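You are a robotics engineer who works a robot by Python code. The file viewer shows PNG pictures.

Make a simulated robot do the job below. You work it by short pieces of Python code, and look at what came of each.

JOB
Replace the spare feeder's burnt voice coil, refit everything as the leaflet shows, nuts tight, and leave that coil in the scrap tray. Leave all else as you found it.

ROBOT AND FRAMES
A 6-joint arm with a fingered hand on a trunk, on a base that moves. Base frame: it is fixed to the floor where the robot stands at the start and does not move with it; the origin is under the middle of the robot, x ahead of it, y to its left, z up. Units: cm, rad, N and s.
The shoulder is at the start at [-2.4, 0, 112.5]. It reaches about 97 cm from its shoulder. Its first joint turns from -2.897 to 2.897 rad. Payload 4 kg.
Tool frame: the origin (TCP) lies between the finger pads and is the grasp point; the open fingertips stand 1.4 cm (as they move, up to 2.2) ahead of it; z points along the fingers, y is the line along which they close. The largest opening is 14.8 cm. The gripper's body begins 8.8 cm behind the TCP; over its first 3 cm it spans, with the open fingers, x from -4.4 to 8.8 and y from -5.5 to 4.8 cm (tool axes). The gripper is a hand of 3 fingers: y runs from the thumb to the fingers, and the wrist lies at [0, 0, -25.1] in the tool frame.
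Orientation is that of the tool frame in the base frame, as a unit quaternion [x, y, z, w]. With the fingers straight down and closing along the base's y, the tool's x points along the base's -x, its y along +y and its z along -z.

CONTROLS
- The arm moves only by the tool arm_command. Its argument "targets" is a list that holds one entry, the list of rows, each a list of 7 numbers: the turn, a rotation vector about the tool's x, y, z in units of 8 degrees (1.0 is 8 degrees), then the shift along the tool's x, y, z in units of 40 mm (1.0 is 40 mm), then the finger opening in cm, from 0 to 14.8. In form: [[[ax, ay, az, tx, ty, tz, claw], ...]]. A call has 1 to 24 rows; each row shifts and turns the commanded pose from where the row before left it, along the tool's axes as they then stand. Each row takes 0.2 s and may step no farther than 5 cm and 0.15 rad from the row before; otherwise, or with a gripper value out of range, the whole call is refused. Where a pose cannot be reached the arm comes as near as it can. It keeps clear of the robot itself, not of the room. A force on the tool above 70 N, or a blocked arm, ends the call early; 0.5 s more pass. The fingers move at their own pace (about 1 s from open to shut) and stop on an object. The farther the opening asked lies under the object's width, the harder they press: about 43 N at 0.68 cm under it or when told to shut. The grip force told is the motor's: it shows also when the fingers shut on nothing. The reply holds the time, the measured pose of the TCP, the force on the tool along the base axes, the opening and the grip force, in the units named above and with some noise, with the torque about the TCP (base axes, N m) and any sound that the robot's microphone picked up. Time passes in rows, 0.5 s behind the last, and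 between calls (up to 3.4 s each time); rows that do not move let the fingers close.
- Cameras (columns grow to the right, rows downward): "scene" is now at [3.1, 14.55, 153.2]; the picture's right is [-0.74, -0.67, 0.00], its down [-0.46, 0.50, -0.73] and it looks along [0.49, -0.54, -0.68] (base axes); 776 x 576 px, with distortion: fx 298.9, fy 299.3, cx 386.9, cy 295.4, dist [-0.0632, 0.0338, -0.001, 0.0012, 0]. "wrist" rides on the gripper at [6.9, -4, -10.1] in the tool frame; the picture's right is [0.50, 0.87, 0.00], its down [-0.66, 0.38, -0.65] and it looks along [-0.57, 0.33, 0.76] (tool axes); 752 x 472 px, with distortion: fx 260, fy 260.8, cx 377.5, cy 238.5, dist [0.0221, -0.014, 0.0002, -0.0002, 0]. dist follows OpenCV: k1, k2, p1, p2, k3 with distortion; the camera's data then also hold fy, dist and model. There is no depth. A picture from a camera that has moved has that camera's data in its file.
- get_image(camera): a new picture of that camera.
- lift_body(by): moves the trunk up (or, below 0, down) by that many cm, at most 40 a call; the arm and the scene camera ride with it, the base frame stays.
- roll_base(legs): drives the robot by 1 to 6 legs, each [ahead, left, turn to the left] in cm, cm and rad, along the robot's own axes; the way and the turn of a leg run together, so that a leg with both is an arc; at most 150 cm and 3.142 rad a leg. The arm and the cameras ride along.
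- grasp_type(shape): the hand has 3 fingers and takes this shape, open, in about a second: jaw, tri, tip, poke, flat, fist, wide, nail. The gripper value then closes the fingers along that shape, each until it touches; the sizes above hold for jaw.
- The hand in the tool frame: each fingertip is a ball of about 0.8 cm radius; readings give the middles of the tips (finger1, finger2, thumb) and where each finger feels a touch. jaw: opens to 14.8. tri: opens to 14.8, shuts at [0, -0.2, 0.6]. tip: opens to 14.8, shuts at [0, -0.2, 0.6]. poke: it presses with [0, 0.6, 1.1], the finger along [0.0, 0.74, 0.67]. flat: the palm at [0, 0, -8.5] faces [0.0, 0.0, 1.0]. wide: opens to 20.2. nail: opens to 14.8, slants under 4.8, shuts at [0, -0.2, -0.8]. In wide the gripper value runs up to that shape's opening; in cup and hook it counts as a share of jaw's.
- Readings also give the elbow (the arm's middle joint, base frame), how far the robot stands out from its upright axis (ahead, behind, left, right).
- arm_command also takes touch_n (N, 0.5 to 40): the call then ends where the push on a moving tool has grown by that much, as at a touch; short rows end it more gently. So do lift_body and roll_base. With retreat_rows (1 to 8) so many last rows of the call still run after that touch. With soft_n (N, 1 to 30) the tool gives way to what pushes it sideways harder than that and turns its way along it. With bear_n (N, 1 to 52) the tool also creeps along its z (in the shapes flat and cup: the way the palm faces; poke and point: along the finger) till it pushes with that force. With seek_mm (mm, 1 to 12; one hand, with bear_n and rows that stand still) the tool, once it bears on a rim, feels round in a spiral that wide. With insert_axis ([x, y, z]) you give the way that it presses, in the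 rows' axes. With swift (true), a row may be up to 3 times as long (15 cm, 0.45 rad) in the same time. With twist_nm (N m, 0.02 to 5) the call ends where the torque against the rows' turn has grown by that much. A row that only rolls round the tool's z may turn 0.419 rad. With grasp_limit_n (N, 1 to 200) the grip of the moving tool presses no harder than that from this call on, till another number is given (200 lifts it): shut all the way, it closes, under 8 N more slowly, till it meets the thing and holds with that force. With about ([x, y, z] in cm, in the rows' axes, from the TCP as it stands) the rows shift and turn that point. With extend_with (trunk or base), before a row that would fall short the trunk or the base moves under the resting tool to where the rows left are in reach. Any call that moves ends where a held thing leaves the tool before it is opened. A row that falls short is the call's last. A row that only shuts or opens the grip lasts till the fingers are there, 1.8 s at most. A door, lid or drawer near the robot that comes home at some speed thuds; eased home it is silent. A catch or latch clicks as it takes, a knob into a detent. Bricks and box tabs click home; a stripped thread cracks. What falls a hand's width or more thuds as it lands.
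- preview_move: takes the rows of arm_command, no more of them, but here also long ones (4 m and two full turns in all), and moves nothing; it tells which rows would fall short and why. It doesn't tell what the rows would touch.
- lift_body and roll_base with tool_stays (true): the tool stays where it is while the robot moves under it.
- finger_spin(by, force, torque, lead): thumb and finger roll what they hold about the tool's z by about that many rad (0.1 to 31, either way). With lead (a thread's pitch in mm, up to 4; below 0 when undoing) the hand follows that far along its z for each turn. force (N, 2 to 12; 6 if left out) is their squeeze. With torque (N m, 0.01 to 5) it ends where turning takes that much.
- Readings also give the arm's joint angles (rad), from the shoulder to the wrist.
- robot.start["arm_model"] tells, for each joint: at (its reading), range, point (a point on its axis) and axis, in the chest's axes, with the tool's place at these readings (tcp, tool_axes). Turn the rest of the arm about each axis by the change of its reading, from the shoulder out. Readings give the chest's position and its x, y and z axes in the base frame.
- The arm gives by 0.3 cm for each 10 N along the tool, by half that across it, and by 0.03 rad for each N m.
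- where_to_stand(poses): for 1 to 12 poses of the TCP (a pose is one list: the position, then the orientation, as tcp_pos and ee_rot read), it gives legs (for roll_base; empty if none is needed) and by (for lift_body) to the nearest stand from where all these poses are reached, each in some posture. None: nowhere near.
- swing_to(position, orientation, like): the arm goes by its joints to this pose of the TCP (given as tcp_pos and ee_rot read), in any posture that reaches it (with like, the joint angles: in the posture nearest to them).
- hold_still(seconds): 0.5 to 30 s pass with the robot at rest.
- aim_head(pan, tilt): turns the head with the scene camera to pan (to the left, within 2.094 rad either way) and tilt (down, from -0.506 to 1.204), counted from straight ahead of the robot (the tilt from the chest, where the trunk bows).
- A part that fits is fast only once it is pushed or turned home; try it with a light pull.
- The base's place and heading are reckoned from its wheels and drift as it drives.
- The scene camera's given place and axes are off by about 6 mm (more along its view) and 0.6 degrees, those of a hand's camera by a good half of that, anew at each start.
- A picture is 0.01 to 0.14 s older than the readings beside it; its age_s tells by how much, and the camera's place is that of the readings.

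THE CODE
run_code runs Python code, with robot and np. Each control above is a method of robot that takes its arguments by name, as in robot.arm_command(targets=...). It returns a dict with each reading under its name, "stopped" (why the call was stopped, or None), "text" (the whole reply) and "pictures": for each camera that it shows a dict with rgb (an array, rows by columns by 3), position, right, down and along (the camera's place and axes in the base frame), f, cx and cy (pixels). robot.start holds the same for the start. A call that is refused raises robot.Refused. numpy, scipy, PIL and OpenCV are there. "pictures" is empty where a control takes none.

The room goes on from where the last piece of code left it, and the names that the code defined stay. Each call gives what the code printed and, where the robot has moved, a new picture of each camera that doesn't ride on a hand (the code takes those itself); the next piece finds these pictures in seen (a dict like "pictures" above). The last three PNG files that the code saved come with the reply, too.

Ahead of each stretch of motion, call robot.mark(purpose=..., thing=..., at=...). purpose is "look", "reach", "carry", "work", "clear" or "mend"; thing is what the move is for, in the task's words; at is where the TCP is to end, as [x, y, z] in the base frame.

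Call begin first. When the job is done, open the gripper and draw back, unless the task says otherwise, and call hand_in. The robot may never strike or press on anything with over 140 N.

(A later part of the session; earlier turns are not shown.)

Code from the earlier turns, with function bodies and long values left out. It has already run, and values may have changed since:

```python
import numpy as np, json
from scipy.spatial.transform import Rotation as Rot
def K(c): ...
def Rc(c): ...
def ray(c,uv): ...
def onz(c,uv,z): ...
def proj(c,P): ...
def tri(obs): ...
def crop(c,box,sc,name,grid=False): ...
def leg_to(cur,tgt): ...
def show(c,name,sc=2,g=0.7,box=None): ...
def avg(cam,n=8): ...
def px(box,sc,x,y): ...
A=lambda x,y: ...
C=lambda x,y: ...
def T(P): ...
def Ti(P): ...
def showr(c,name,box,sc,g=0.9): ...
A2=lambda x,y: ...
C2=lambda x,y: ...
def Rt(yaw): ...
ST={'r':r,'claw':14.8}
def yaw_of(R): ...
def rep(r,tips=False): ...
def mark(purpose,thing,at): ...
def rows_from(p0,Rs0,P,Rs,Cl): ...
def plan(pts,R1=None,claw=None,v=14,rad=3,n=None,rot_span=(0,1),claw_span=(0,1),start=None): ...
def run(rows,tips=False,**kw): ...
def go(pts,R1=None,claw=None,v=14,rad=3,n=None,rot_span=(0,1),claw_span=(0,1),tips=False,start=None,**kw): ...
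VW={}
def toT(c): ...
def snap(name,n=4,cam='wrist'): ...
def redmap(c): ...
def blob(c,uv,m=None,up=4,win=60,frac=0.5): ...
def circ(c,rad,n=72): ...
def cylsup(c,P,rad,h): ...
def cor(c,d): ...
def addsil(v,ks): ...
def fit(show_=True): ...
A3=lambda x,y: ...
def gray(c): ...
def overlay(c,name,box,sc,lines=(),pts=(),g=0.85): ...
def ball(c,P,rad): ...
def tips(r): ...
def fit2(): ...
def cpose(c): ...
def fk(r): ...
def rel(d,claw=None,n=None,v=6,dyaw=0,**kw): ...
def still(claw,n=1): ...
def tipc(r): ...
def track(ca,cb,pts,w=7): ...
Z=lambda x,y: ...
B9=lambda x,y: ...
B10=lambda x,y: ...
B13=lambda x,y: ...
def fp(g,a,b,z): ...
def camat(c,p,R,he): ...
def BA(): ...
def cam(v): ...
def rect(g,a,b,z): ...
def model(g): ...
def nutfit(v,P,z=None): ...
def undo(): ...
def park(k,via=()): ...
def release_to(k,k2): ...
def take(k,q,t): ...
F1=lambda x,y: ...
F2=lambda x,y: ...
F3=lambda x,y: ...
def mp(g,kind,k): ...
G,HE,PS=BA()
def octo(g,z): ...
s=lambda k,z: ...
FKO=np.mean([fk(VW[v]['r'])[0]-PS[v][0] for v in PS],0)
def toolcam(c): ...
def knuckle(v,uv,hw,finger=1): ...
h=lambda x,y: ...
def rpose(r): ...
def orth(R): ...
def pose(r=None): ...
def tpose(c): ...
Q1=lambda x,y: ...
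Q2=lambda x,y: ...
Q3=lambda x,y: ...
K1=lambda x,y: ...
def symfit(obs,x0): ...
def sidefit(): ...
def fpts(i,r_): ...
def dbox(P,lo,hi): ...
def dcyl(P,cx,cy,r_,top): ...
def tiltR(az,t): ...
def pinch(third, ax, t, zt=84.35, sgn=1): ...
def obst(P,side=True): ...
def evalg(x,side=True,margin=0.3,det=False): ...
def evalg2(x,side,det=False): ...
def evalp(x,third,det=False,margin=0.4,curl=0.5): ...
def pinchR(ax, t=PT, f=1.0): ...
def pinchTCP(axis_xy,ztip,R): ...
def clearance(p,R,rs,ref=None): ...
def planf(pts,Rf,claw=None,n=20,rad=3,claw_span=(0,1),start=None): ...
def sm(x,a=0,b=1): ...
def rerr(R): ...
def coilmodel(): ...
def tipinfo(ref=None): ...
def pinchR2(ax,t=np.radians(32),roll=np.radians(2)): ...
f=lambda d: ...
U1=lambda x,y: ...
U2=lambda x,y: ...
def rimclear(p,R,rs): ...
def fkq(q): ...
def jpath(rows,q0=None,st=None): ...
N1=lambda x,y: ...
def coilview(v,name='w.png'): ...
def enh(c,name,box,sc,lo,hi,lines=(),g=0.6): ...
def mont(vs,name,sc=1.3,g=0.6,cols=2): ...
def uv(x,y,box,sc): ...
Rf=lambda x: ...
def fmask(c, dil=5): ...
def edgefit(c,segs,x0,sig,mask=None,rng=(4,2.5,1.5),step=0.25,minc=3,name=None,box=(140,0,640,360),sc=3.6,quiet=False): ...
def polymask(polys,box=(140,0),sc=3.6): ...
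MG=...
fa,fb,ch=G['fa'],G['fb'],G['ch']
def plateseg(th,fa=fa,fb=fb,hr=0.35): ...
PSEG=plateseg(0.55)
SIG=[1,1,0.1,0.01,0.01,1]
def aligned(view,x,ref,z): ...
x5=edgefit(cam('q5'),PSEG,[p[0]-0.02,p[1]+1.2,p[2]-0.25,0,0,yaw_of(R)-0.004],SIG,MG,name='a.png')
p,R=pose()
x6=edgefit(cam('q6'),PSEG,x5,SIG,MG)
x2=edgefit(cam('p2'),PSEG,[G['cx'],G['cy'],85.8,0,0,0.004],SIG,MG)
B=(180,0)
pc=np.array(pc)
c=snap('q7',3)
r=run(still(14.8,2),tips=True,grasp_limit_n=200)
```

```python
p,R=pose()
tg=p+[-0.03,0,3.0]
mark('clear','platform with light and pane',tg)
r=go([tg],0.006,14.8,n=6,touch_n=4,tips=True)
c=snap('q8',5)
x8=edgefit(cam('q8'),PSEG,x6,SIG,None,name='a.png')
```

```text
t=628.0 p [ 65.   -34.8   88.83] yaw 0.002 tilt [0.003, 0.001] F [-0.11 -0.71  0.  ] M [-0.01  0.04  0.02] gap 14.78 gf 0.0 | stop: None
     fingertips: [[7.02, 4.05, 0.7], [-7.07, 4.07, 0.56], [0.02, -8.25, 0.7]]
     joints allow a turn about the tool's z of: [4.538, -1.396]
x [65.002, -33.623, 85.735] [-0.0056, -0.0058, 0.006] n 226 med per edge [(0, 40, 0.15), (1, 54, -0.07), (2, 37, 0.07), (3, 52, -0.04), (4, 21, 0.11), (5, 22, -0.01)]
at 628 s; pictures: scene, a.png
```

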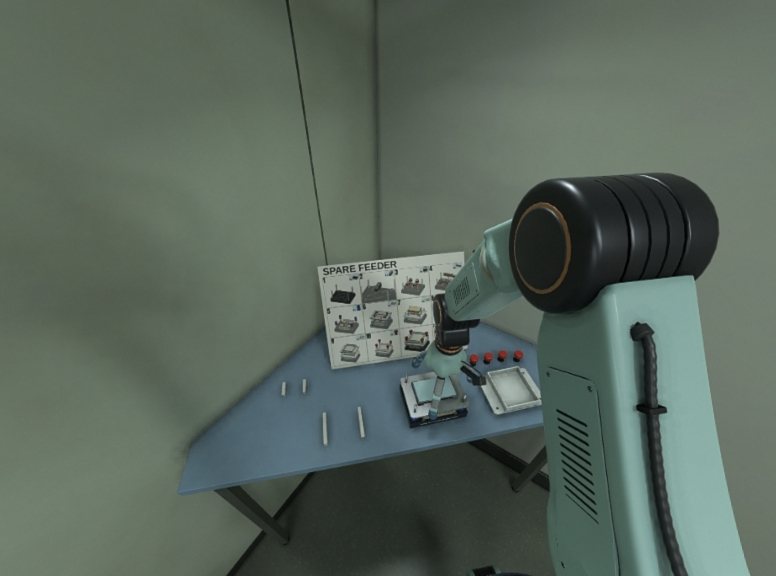

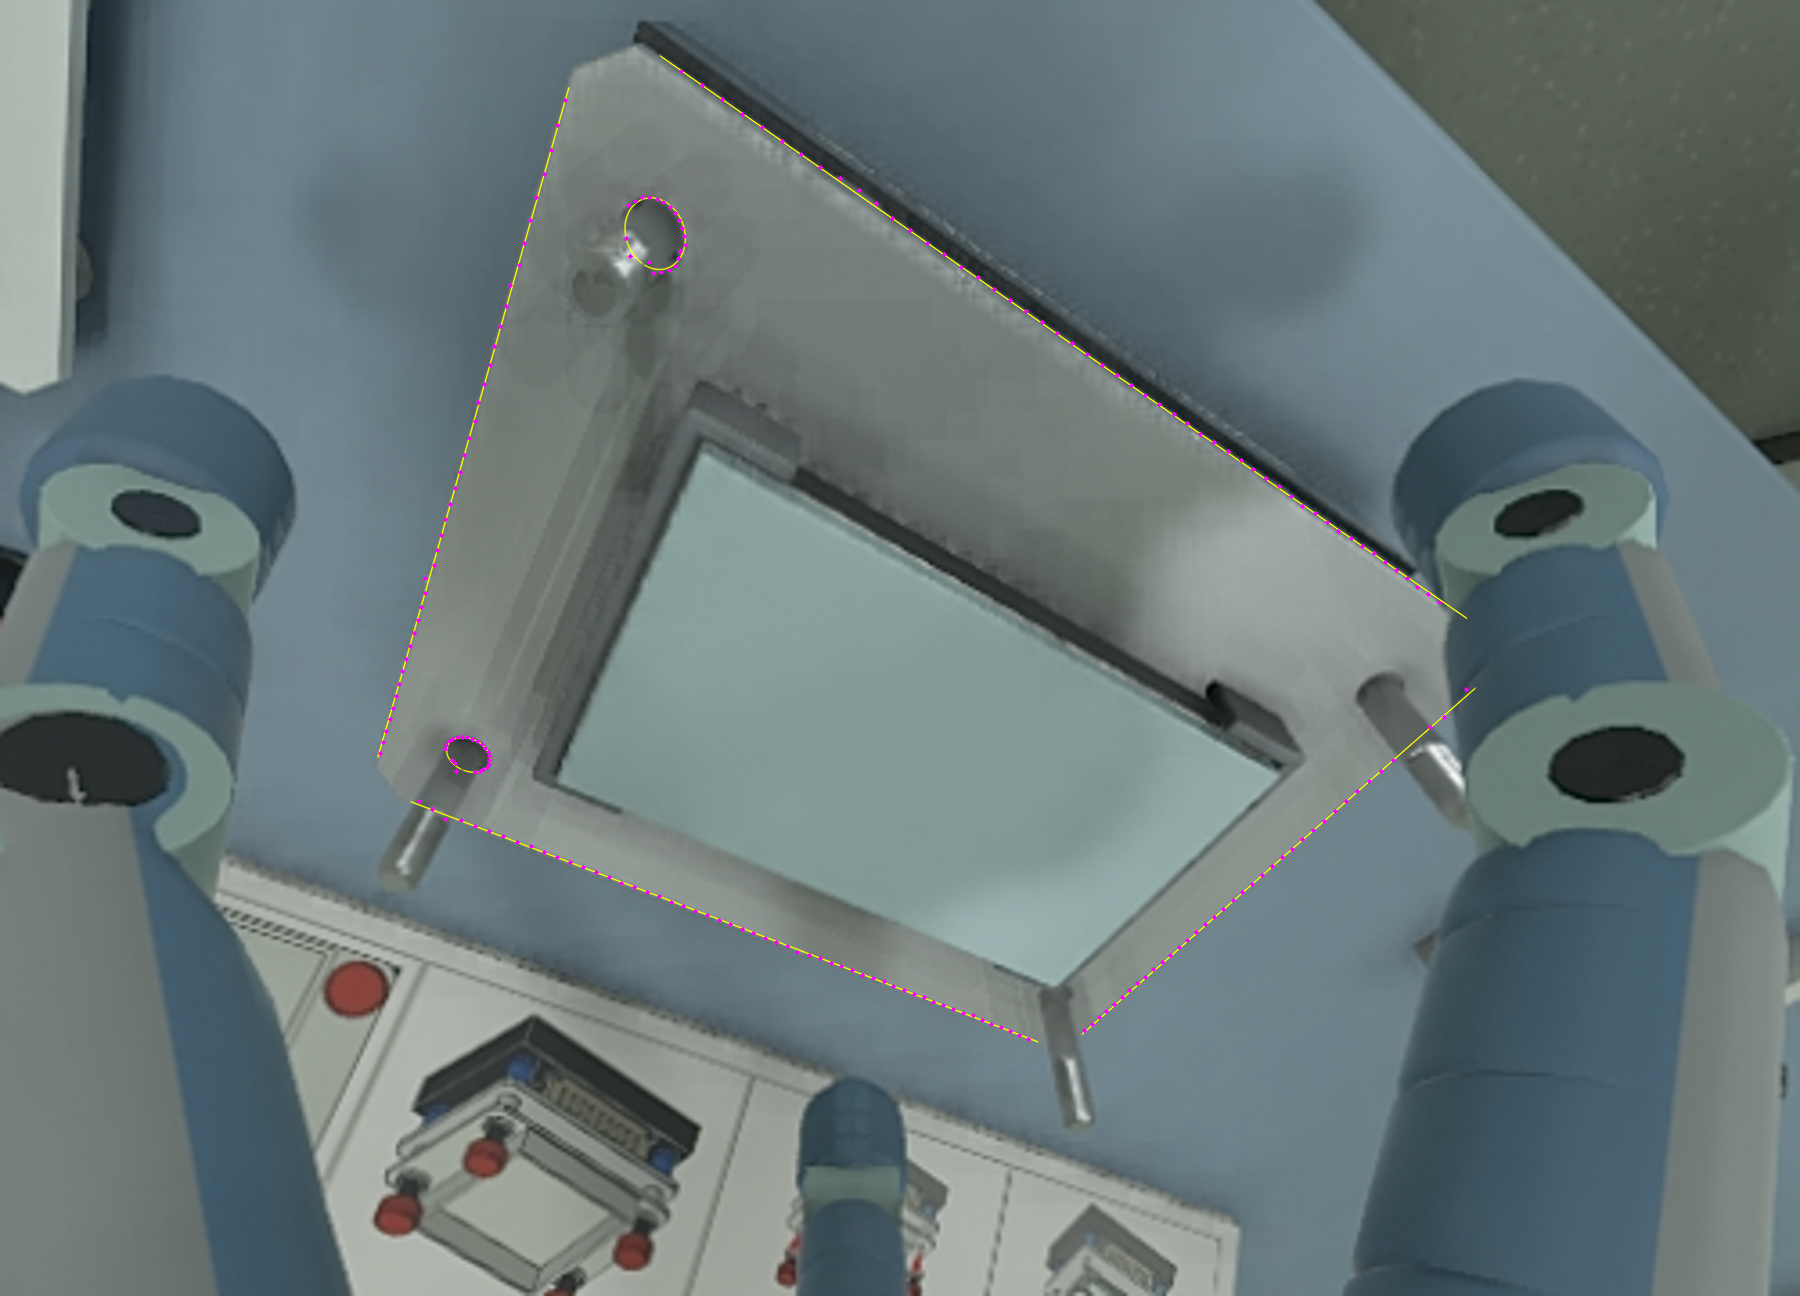

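```python
p,R=pose()
tg=np.array([63.24,-56.52,85.8])
mark('reach','feeder tray',tg)
r=go([[p[0],p[1]-0.3,92.6],[tg[0],tg[1],92.6],tg],0.004,14.8,v=16,rad=3)
c=snap('u1',5)
wa,wb=G['wa'],G['wb']; hw=G['zw']-G['zf']
def trayseg(wa=wa,wb=wb,hw=hw,tw=0.3):
    S=plateseg(0.35); S[1]=[(fa,-fb+ch+.2,0),(fa,-5.6,0)]
    S+=[[(wa,-wb+.3,hw),(wa,wb-.3,hw)],[(-wa+tw,-wb+.5,hw),(-wa+tw,wb-.5,hw)],[(-wa+.5,wb-tw,hw),(wa-.5,wb-tw,hw)],[(-wa+.5,-wb+tw,hw),(wa-.5,-wb+tw,hw)]]
    return S
TSEG=trayseg()
xu=edgefit(cam('u1'),TSEG,[63.23,-55.45,82.0,0,0,0.004],SIG,None,name='a.png')
```

```text
t=630.6 p [ 63.21 -56.48  85.79] yaw 0.001 tilt [0.001, 0.002] F [ 0.26 -0.32 -0.3 ] M [ 0.   -0.01  0.01] gap 14.78 gf 0.0 | stop: None
     joints allow a turn about the tool's z of: [5.061, -0.698]
x [63.239, -55.418, 81.985] [0.0017, -0.0035, 0.0042] n 341 med per edge [(0, 40, 0.28), (1, 5, -0.04), (2, 40, 0.47), (3, 54, -0.15), (4, 26, -0.08), (5, 26, 0.02), (6, 36, -0.15), (7, 34, -0.03), (8, 40, 0.44), (9, 40, -0.54)]
at 631 s; pictures: scene, a.png
```

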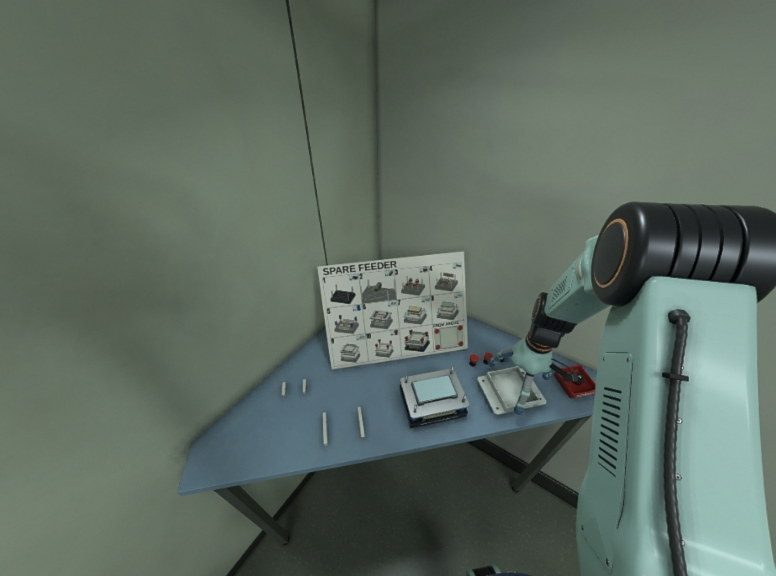

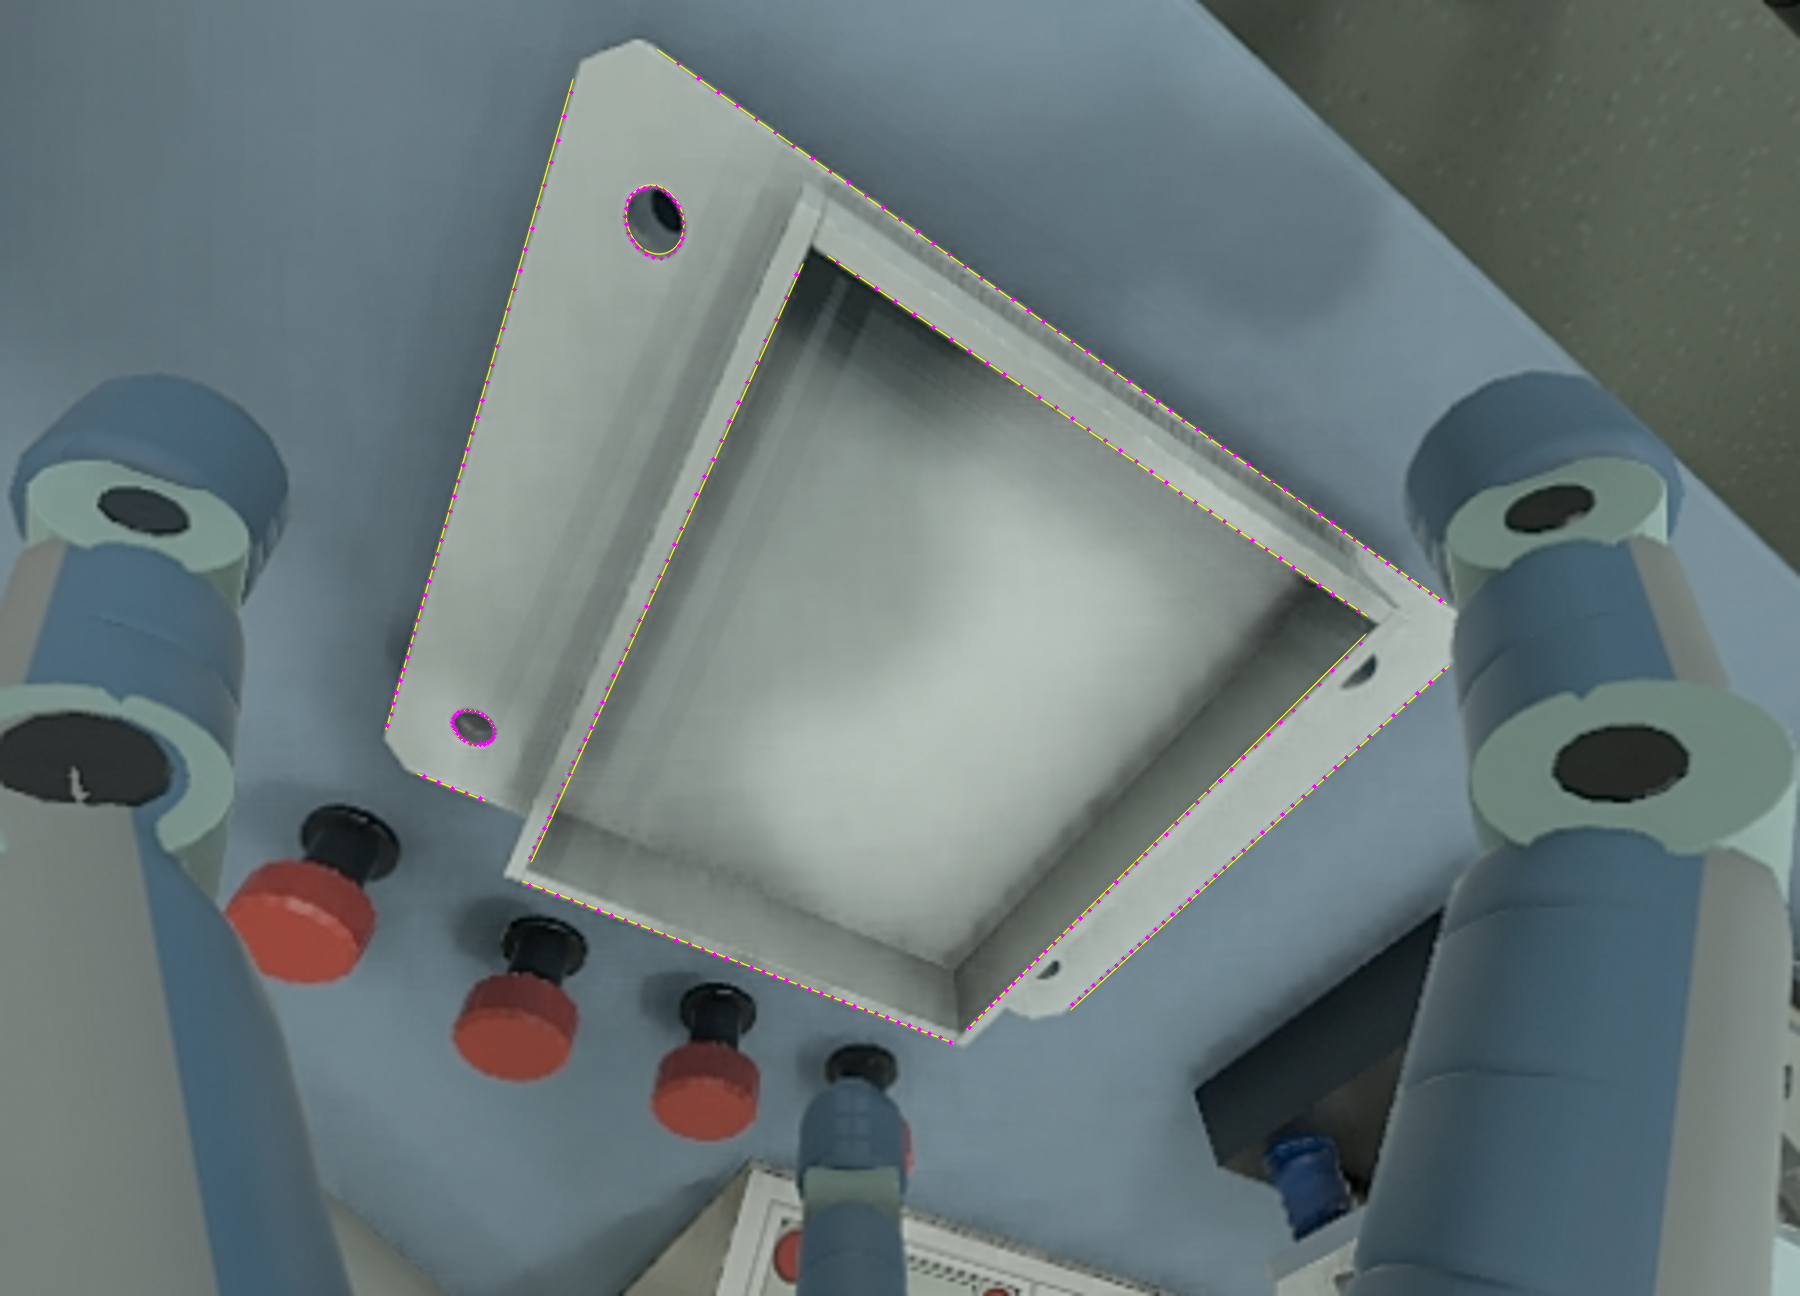

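```python
tg=np.array([63.24,-56.5,82.2])
mark('reach','feeder tray',tg)
r=go([tg],0.004,14.8,v=6,touch_n=6)
if not r['stopped']:
    r=run([[0.,0,0,0,0,0,c_] for c_ in (14.2,13.6,13.1,12.6,12.3,12.3)],tips=True,grasp_limit_n=12)
c=snap('u2',5)
TSEG=trayseg(tw=0.28)
xu2=edgefit(cam('u2'),TSEG,xu,SIG,MG,name='a.png')
for v,m in [('t1',None),('t2',MG),('t3',MG)]:
    print(v,end=' '); x=edgefit(cam(v),TSEG,[G['cx'],G['cy'],87.78,0,0,0.004],SIG,m)
```

```text
t=632.5 p [ 63.32 -56.53  82.2 ] yaw 0.010 tilt [0.002, 0.001] F [ 0.51  0.56 -0.7 ] M [-0.02  0.01  0.  ] gap 14.78 gf 0.0 | stop: None
     joints allow a turn about the tool's z of: [5.061, -0.698]
t=634.6 p [ 63.25 -56.55  82.17] yaw 0.011 tilt [0.002, -0.001] F [-0.17 -1.07 -0.2 ] M [-0.06 -0.02  0.  ] gap 13.12 gf 11.9 | stop: None
     mean force: [0.02, -0.01, 0.12]
     fingertips: [[6.18, 3.33, 0.74], [-6.17, 3.44, 0.82], [-0.05, -6.93, 0.82]]
     touch: [[5.67, 3.41, 0.48], [-5.69, 3.39, 0.59], [0.01, -6.32, 0.37]]
     joints allow a turn about the tool's z of: [5.061, -0.698]
x [63.162, -55.411, 82.006] [-0.0006, -0.0, 0.0037] n 266 med per edge [(0, 18, 0.73), (1, 5, -0.2), (2, 27, 0.35), (3, 31, -0.26), (4, 26, -0.03), (5, 26, -0.03), (6, 35, -0.25), (7, 23, -0.2), (8, 35, 0.17), (9, 40, -0.22)]
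t1 x [65.039, -33.65, 87.771] [0.0002, -0.0021, 0.0035] n 331 med per edge [(0, 40, 0.23), (1, 5, -0.09), (2, 40, 0.29), (3, 54, -0.29), (4, 18, -0.16), (5, 24, -0.18), (6, 36, -0.19), (7, 34, 0.01), (8, 40, 0.19), (9, 40, -0.22)]
t2 x [65.066, -33.632, 87.832] [-0.0017, 0.0009, 0.0037] n 242 med per edge [(0, 13, 0.97), (1, 4, -0.0), (2, 28, 0.35), (3, 23, -0.27), (4, 17, 0.18), (5, 23, -0.28), (6, 33, -0.21), (7, 25, -0.16), (8, 36, 0.17), (9, 40, -0.12)]
t3 x [65.086, -33.614, 87.852] [-0.0034, 0.0003, 0.0032] n 245 med per edge [(0, 12, 1.12), (1, 4, -0.05), (2, 28, 0.29), (3, 31, -0.18), (4, 16, 0.2), (5, 22, -0.29), (6, 31, -0.19), (7, 25, -0.19), (8, 36, 0.15), (9, 40, -0.12)]
at 635 s; pictures: scene, a.png
```

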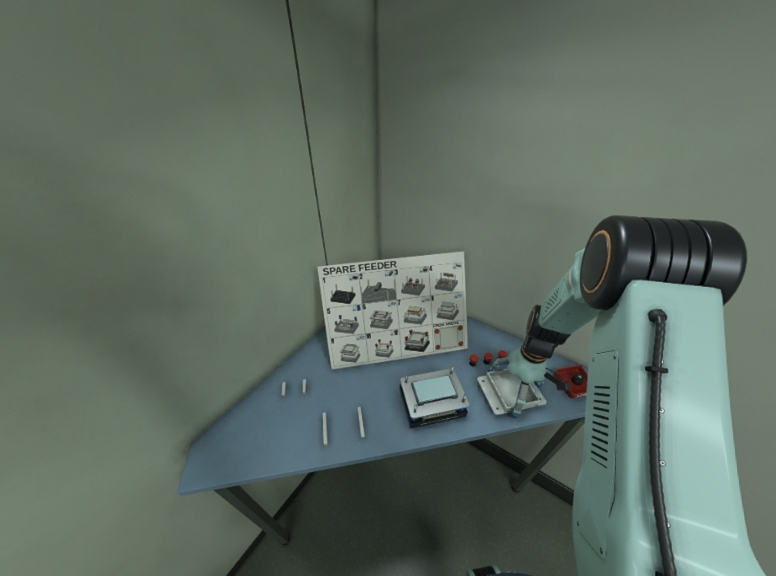

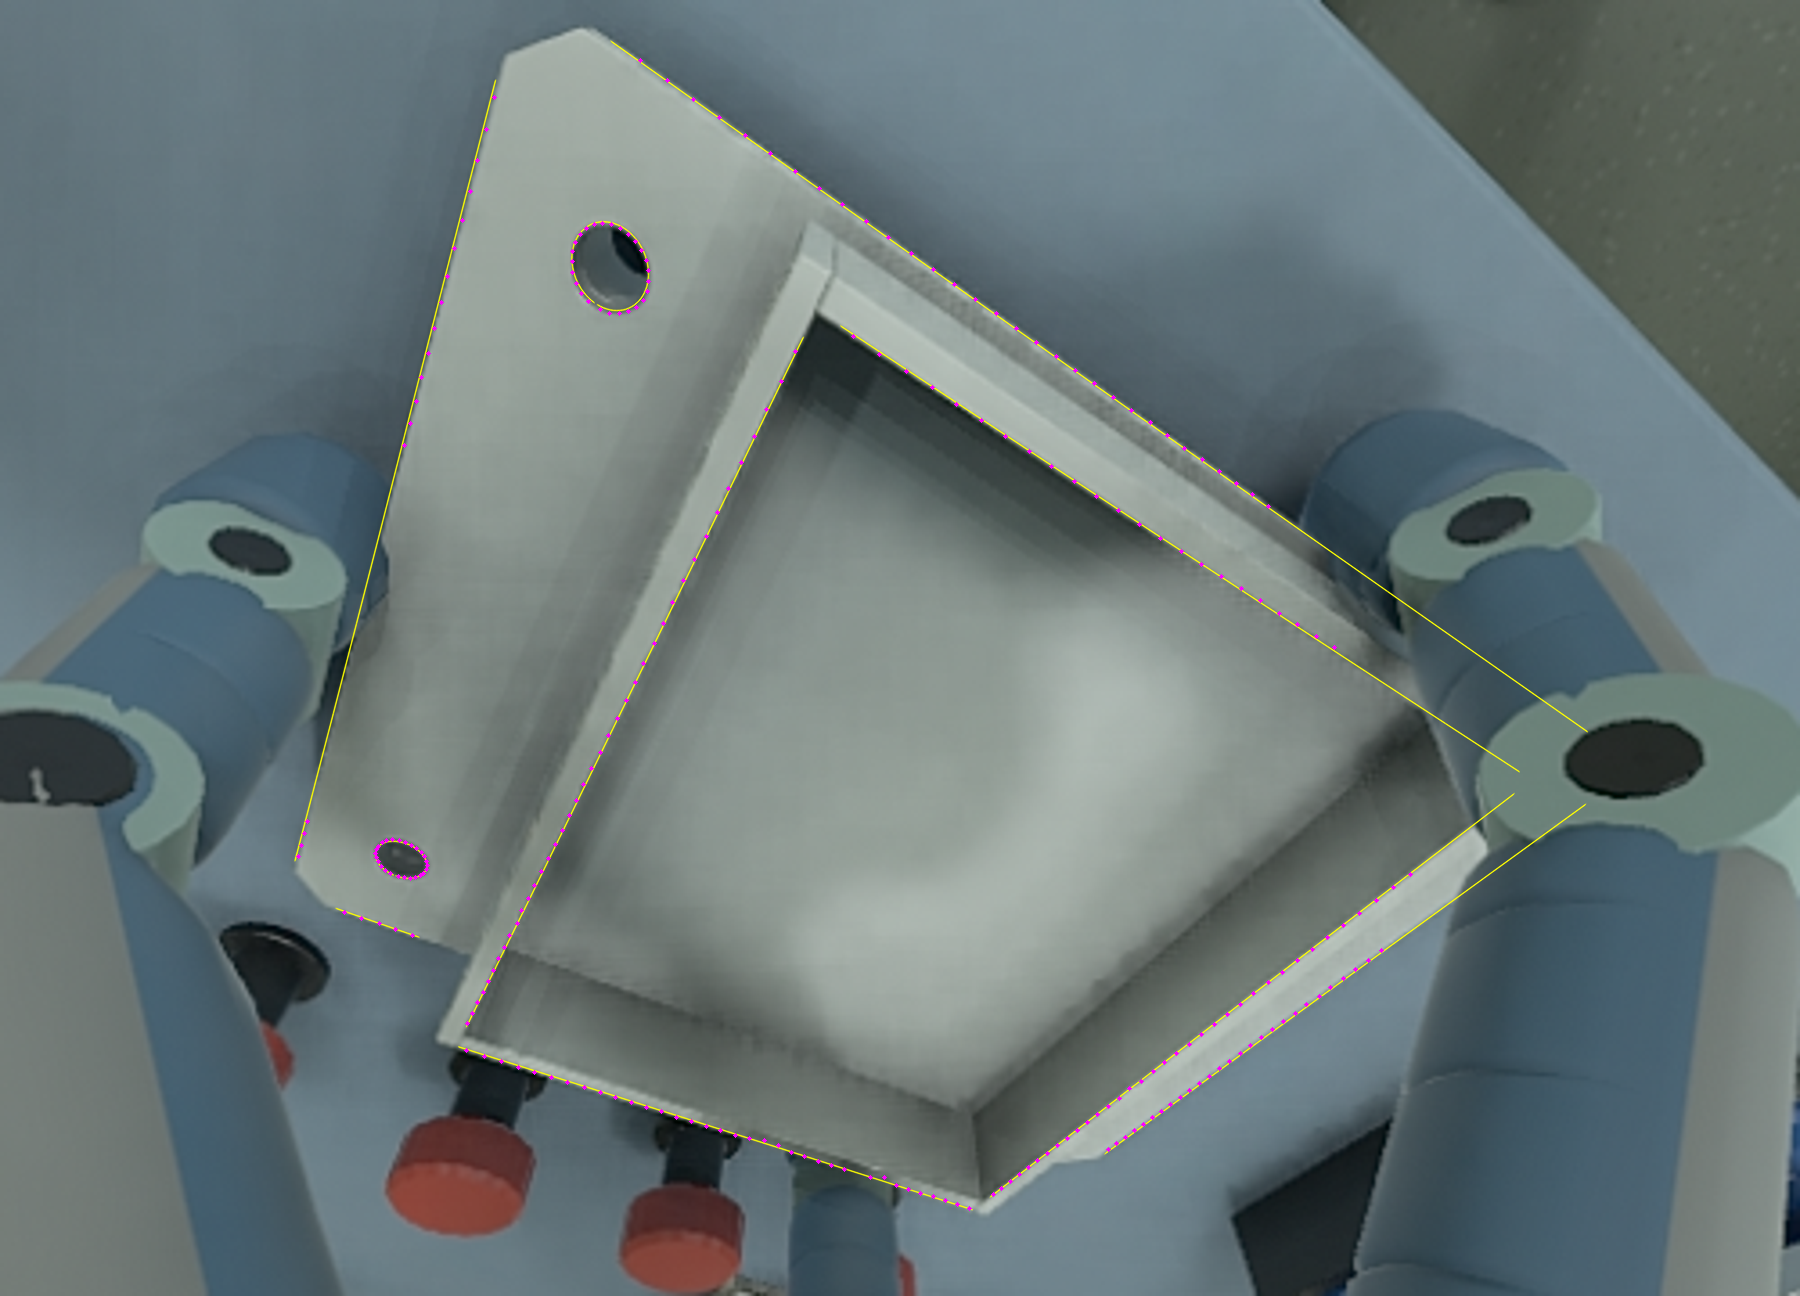

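```python
p,R=pose()
tg=np.array([65.09,-34.8,92.1])
mark('carry','feeder tray',tg)
r=go([p+[0,0,11.2],[tg[0],tg[1],93.4],tg],0.010,v=11,rad=4,tips=True)
c=snap('u3',6)
p,R=tpose(VW['u3']); print(p,yaw_of(R))
xu3=edgefit(cam('u3'),TSEG,[p[0]-0.05,p[1]+1.17,p[2]-0.2,0,0,yaw_of(R)-0.006],SIG,MG,name='a.png')
```

```text
t=638.3 p [ 65.13 -34.68  92.19] yaw 0.010 tilt [-0.004, 0.006] F [-0.68 -0.2  -2.  ] M [-0.02 -0.01 -0.01] gap 13.01 gf 12.2 | stop: None
     fingertips: [[6.16, 3.78, 0.7], [-6.2, 3.62, 0.7], [-0.08, -6.78, 0.69]]
     touch: [[5.67, 3.72, 0.48], [-5.7, 3.58, 0.58], [0.05, -6.12, 0.45]]
     joints allow a turn about the tool's z of: [4.538, -1.396]
[ 65.12 -34.68  92.2 ] 0.009956136820379869
x [65.061, -33.33, 92.06] [0.0109, 0.0025, 0.0025] n 264 med per edge [(0, 25, 0.38), (1, 5, -0.19), (2, 26, 0.35), (3, 27, -0.55), (4, 26, -0.39), (5, 26, -0.09), (6, 34, -0.14), (7, 22, -0.04), (8, 33, 0.21), (9, 40, -0.21)]
at 638 s; pictures: scene, a.png
```

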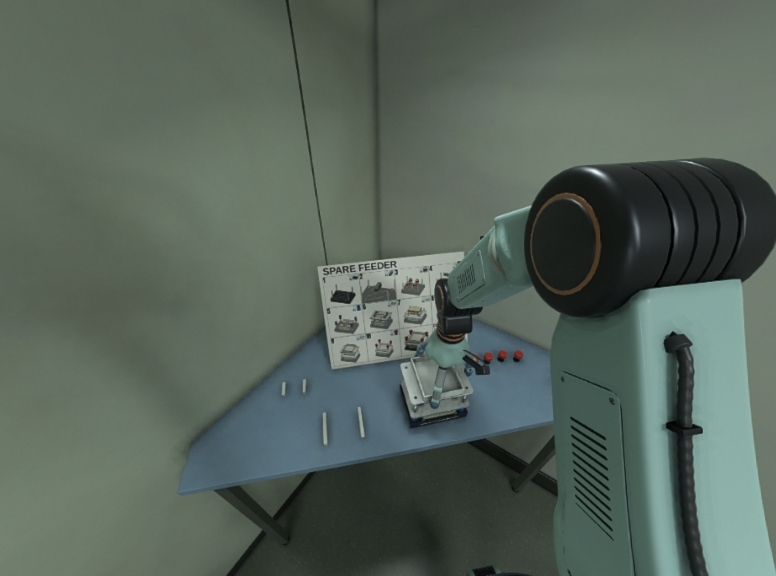

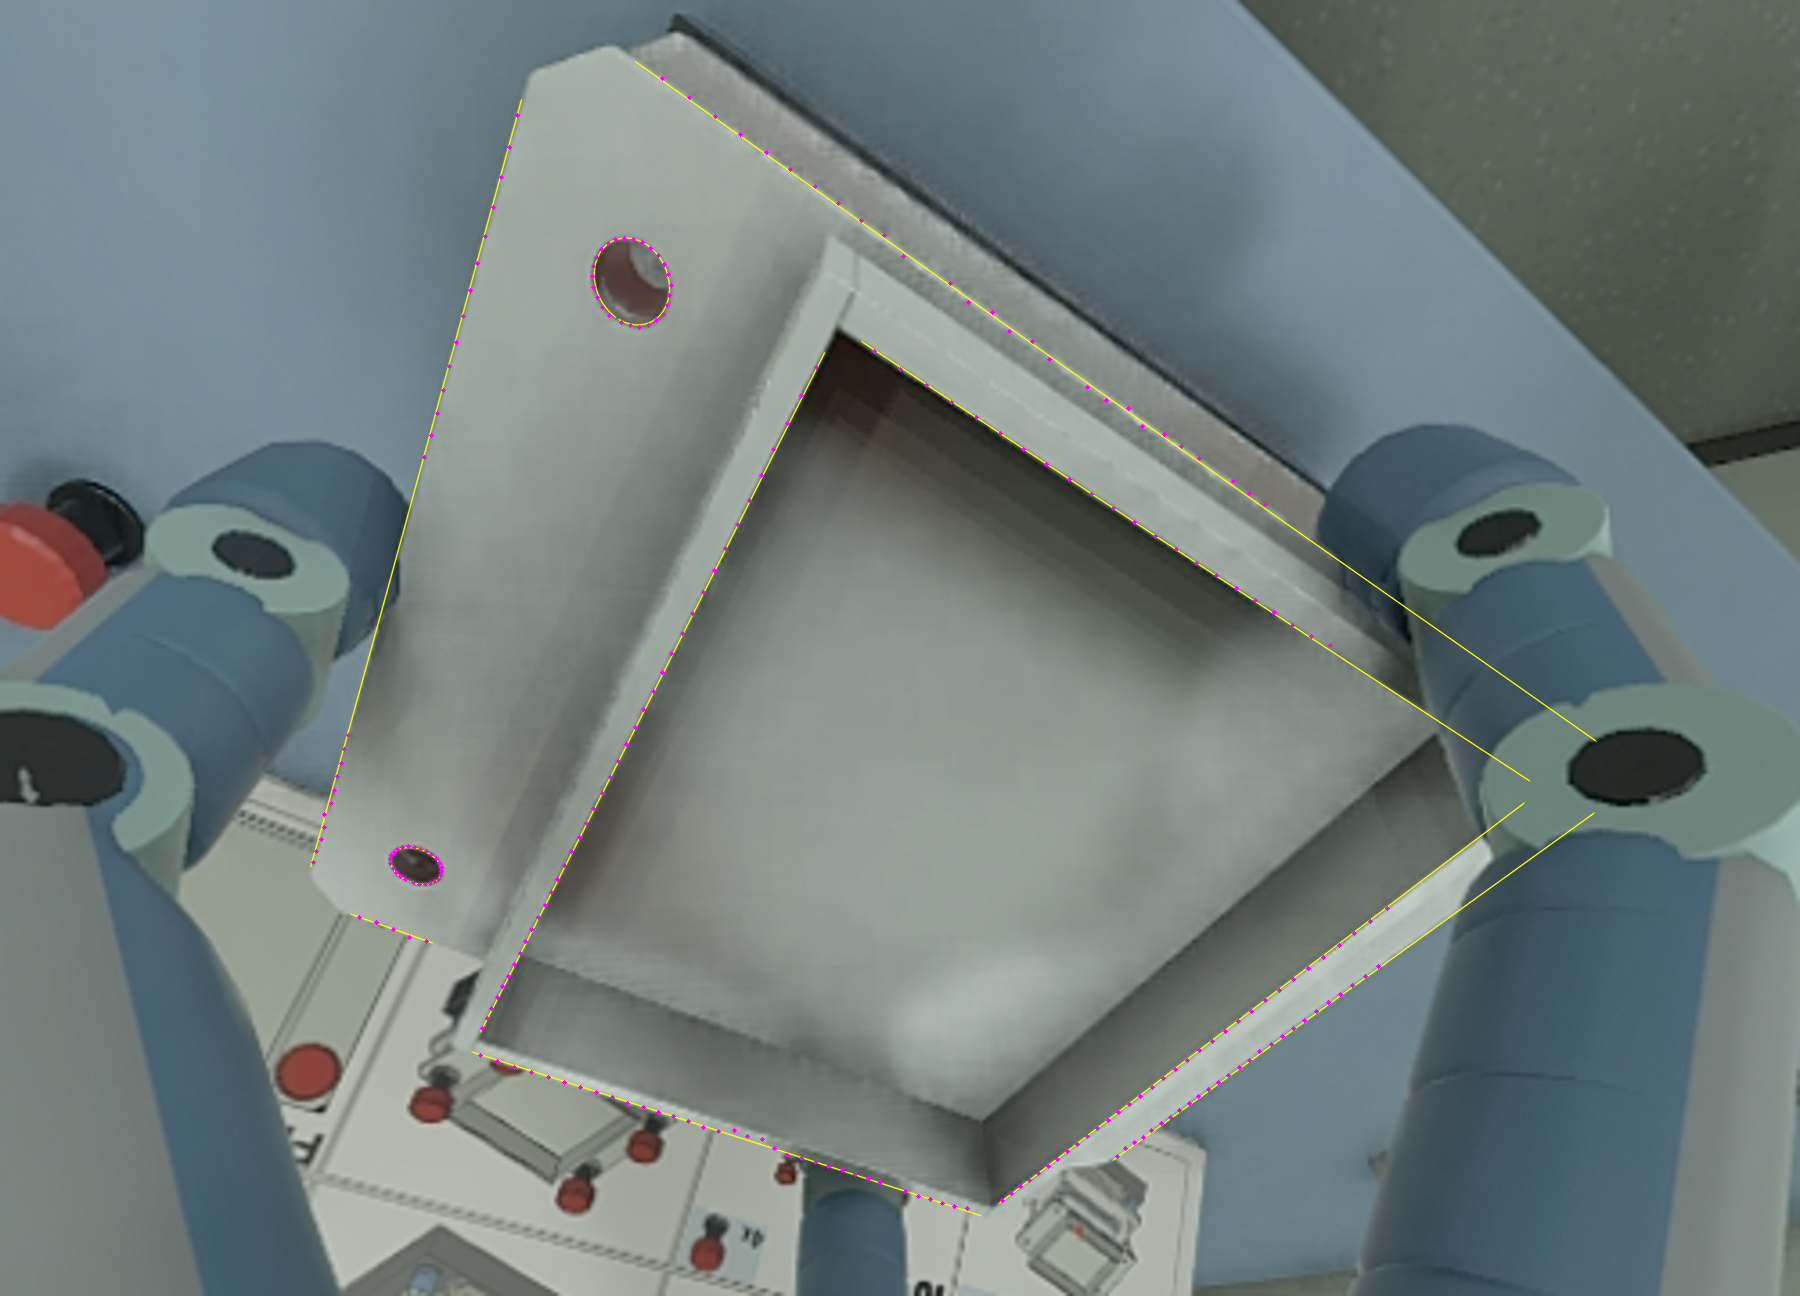

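```python
REFT=np.array([65.05,-33.635,0.0037])
def aligned6(view,x,ref,z,tilt=(-0.002,0.0)):
    p,R=tpose(VW[view])
    Rc=Rot.from_rotvec([x[3],x[4],0]).as_matrix()@Rot.from_euler('z',x[5]).as_matrix()
    Rn=Rot.from_rotvec([tilt[0],tilt[1],0]).as_matrix()@Rot.from_euler('z',ref[2]).as_matrix()
    D=Rn@Rc.T; q=np.r_[ref[:2],0]+D@(p-x[:3]); q[2]=z
    return q,D@R
q,Rq=aligned6('u3',xu3,REFT,91.35); print(q,yaw_of(Rq),Rq[:2,2])
mark('carry','feeder tray',np.r_[q[:2],87.95])
r=go([q],Rq,n=4,touch_n=3)
c=snap('u4',6)
p,R=tpose(VW['u4']); print(p,yaw_of(R))
xu4=edgefit(cam('u4'),TSEG,[p[0]-0.06,p[1]+1.35,p[2]-0.15,0,0,yaw_of(R)-0.007],SIG,MG,name='a.png')
# the platform's visible front edge and corner, as a check of where the feeder is in this picture
overlay(cam('u4'),'b.png',(270,0,420,110),10,[octo(G,G['zp']-0.08),circ(mp(G,'s','FR'),0.25),circ(np.r_[xu4[:2]+[-G['sa'],-G['sb']],xu4[2]-1.95],0.35)],g=0.7)
```

```text
[ 65.11 -34.98  91.35] 0.011082210445679802 [-0.   -0.01]
t=639.4 p [ 65.27 -35.04  91.34] yaw 0.011 tilt [0.003, -0.005] F [-0.21  0.45 -1.1 ] M [-0.06  0.02  0.  ] gap 13.16 gf 12.1 | stop: None
     touch: [[5.68, 3.67, 0.52], [-5.73, 3.66, 0.51], [0.01, -6.1, 0.52]]
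     joints allow a turn about the tool's z of: [4.538, -1.396]
[ 65.29 -35.05  91.33] 0.009951254442215592
x [65.244, -33.704, 91.116] [0.006, -0.0049, 0.0043] n 263 med per edge [(0, 24, 0.2), (1, 5, -0.18), (2, 26, 0.32), (3, 30, 0.42), (4, 26, -0.34), (5, 26, -0.02), (6, 31, -0.08), (7, 22, 0.2), (8, 33, 0.39), (9, 40, -0.11)]
at 639 s; pictures: scene, a.png, b.png
```

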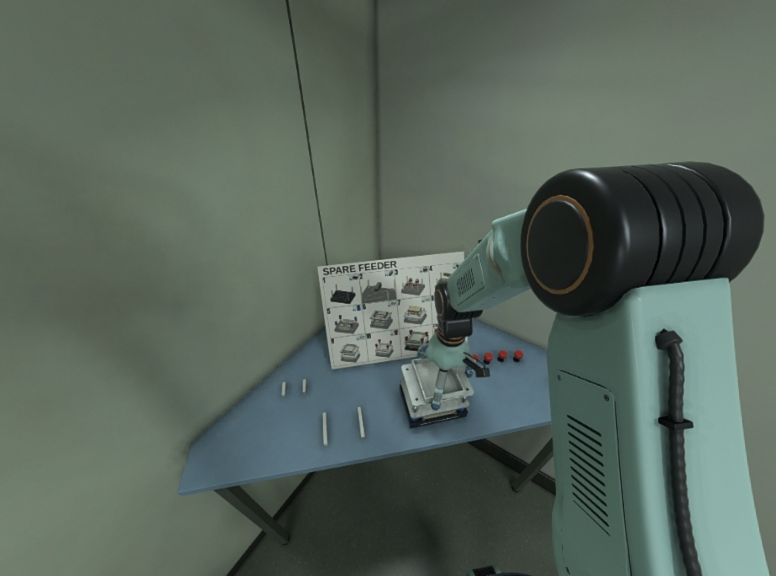

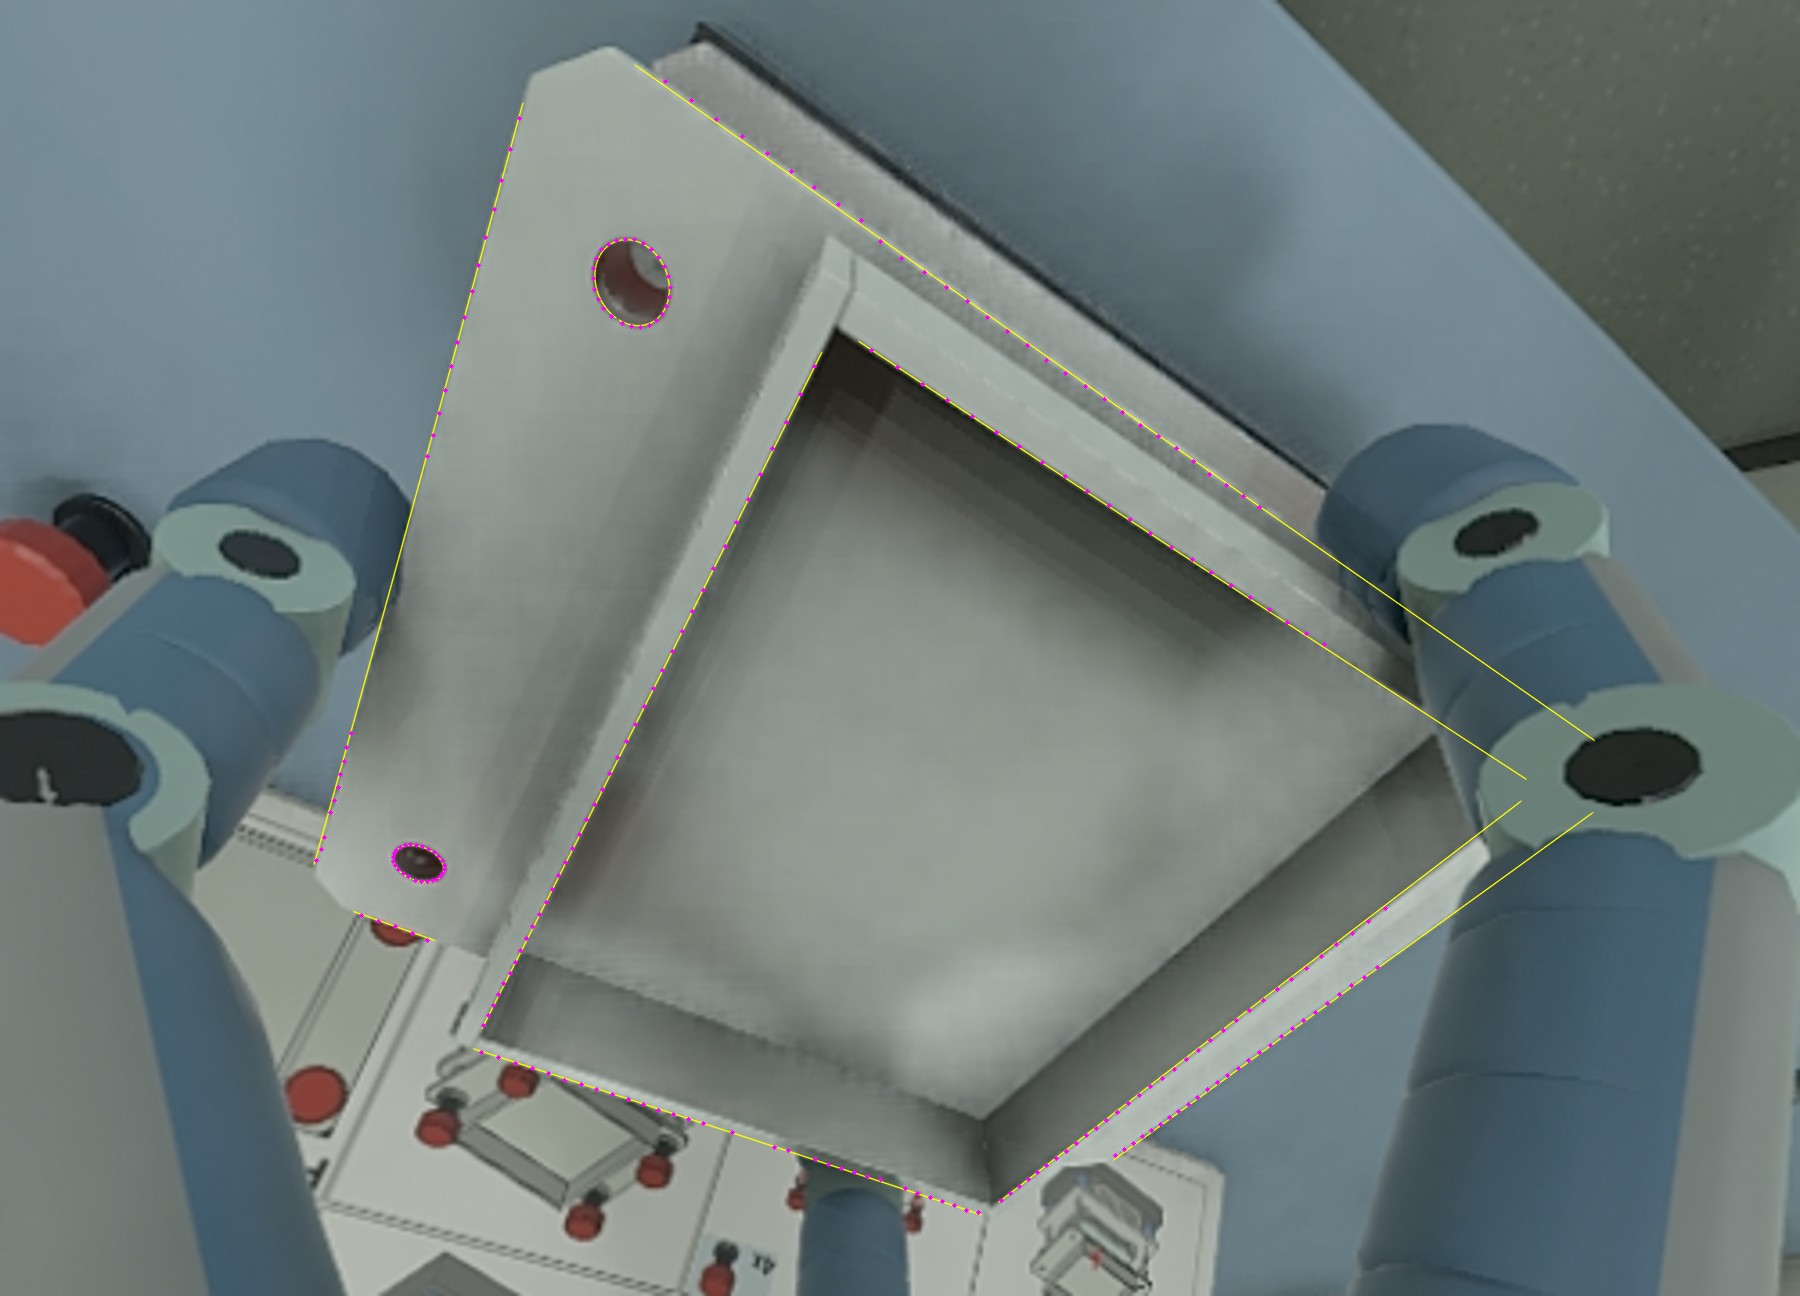

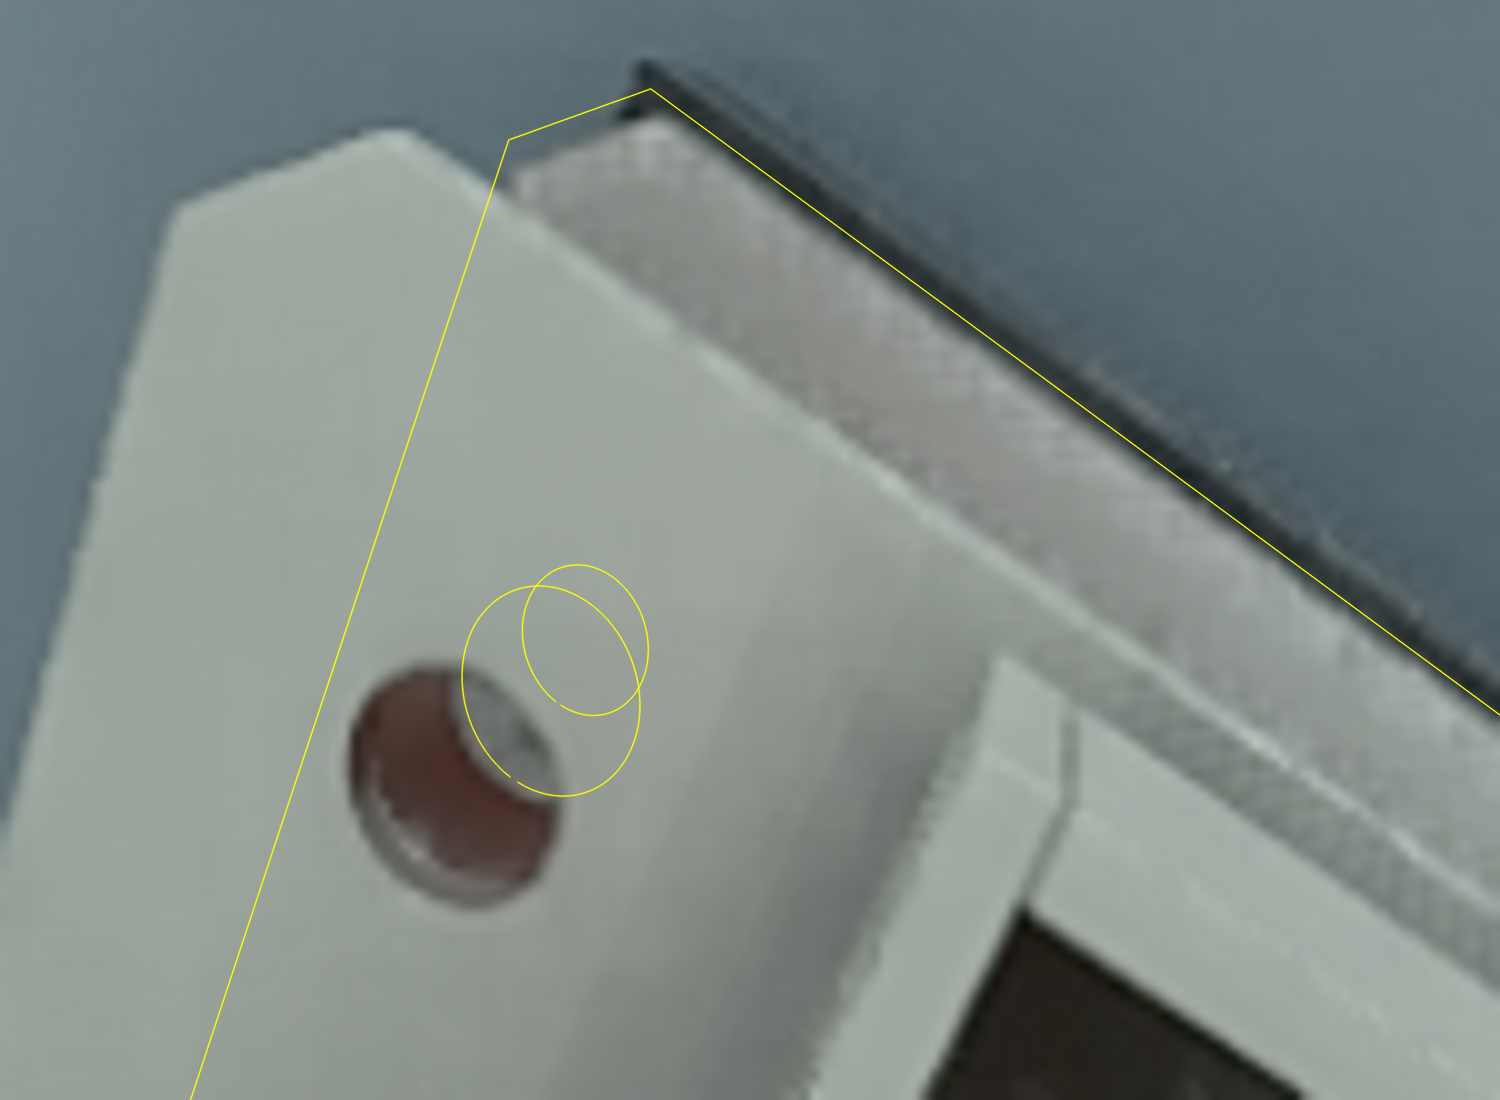

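```python
ESEG=[[(-fa,-fb+ch+.1,-0.55),(-fa,2.0,-0.55)],[(-fa+0.08,-fb+ch-0.08,0),(-fa+ch-0.08,-fb+0.08,0)]]
ESEG[1]=np.linspace(ESEG[1][0],ESEG[1][1],12)
for v in ['q8','p1','t4','u3','u4']:
    print(v,end=' '); x=edgefit(cam(v),ESEG,[65.03,-33.64,85.75,0,0,0.005],[1,1,1e-4,1e-5,1e-5,0.01],None,rng=(3.5,2,1.5),name={'q8':'a.png','u4':'b.png'}.get(v),box=(270,0,520,160),sc=6)
for v in ['u4','u3']:
    print(pose(VW[v]['r'])[0],cpose(VW[v])[0],fk(VW[v]['r'])[0]-FKO,rpose(VW[v]['r'])[0])
```

```text
q8 x [64.993, -33.59, 85.75] [-0.0, -0.0, 0.0076] n 40 med per edge [(0, 35, -0.02), (1, 5, -0.03)]
p1 x [65.015, -33.648, 85.75] [-0.0, 0.0, 0.0056] n 40 med per edge [(0, 35, -0.0), (1, 5, -0.0)]
t4 x [65.014, -33.604, 85.75] [-0.0, 0.0, 0.0061] n 40 med per edge [(0, 35, -0.03), (1, 5, -0.0)]
u3 x [65.009, -33.554, 85.75] [-0.0, 0.0, 0.009] n 40 med per edge [(0, 35, 0.01), (1, 5, -0.0)]
u4 x [65.099, -33.583, 85.75] [-0.0, 0.0, 0.0074] n 40 med per edge [(0, 35, 0.0), (1, 5, 0.01)]
[ 65.27 -35.04  91.34] [ 65.33 -35.1   91.27] [ 65.27 -35.03  91.33] [ 65.3  -35.1   91.35]
[ 65.13 -34.68  92.19] [ 65.04 -34.66  92.29] [ 65.12 -34.67  92.18] [ 65.21 -34.69  92.23]
at 639 s; pictures: a.png, b.png
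```

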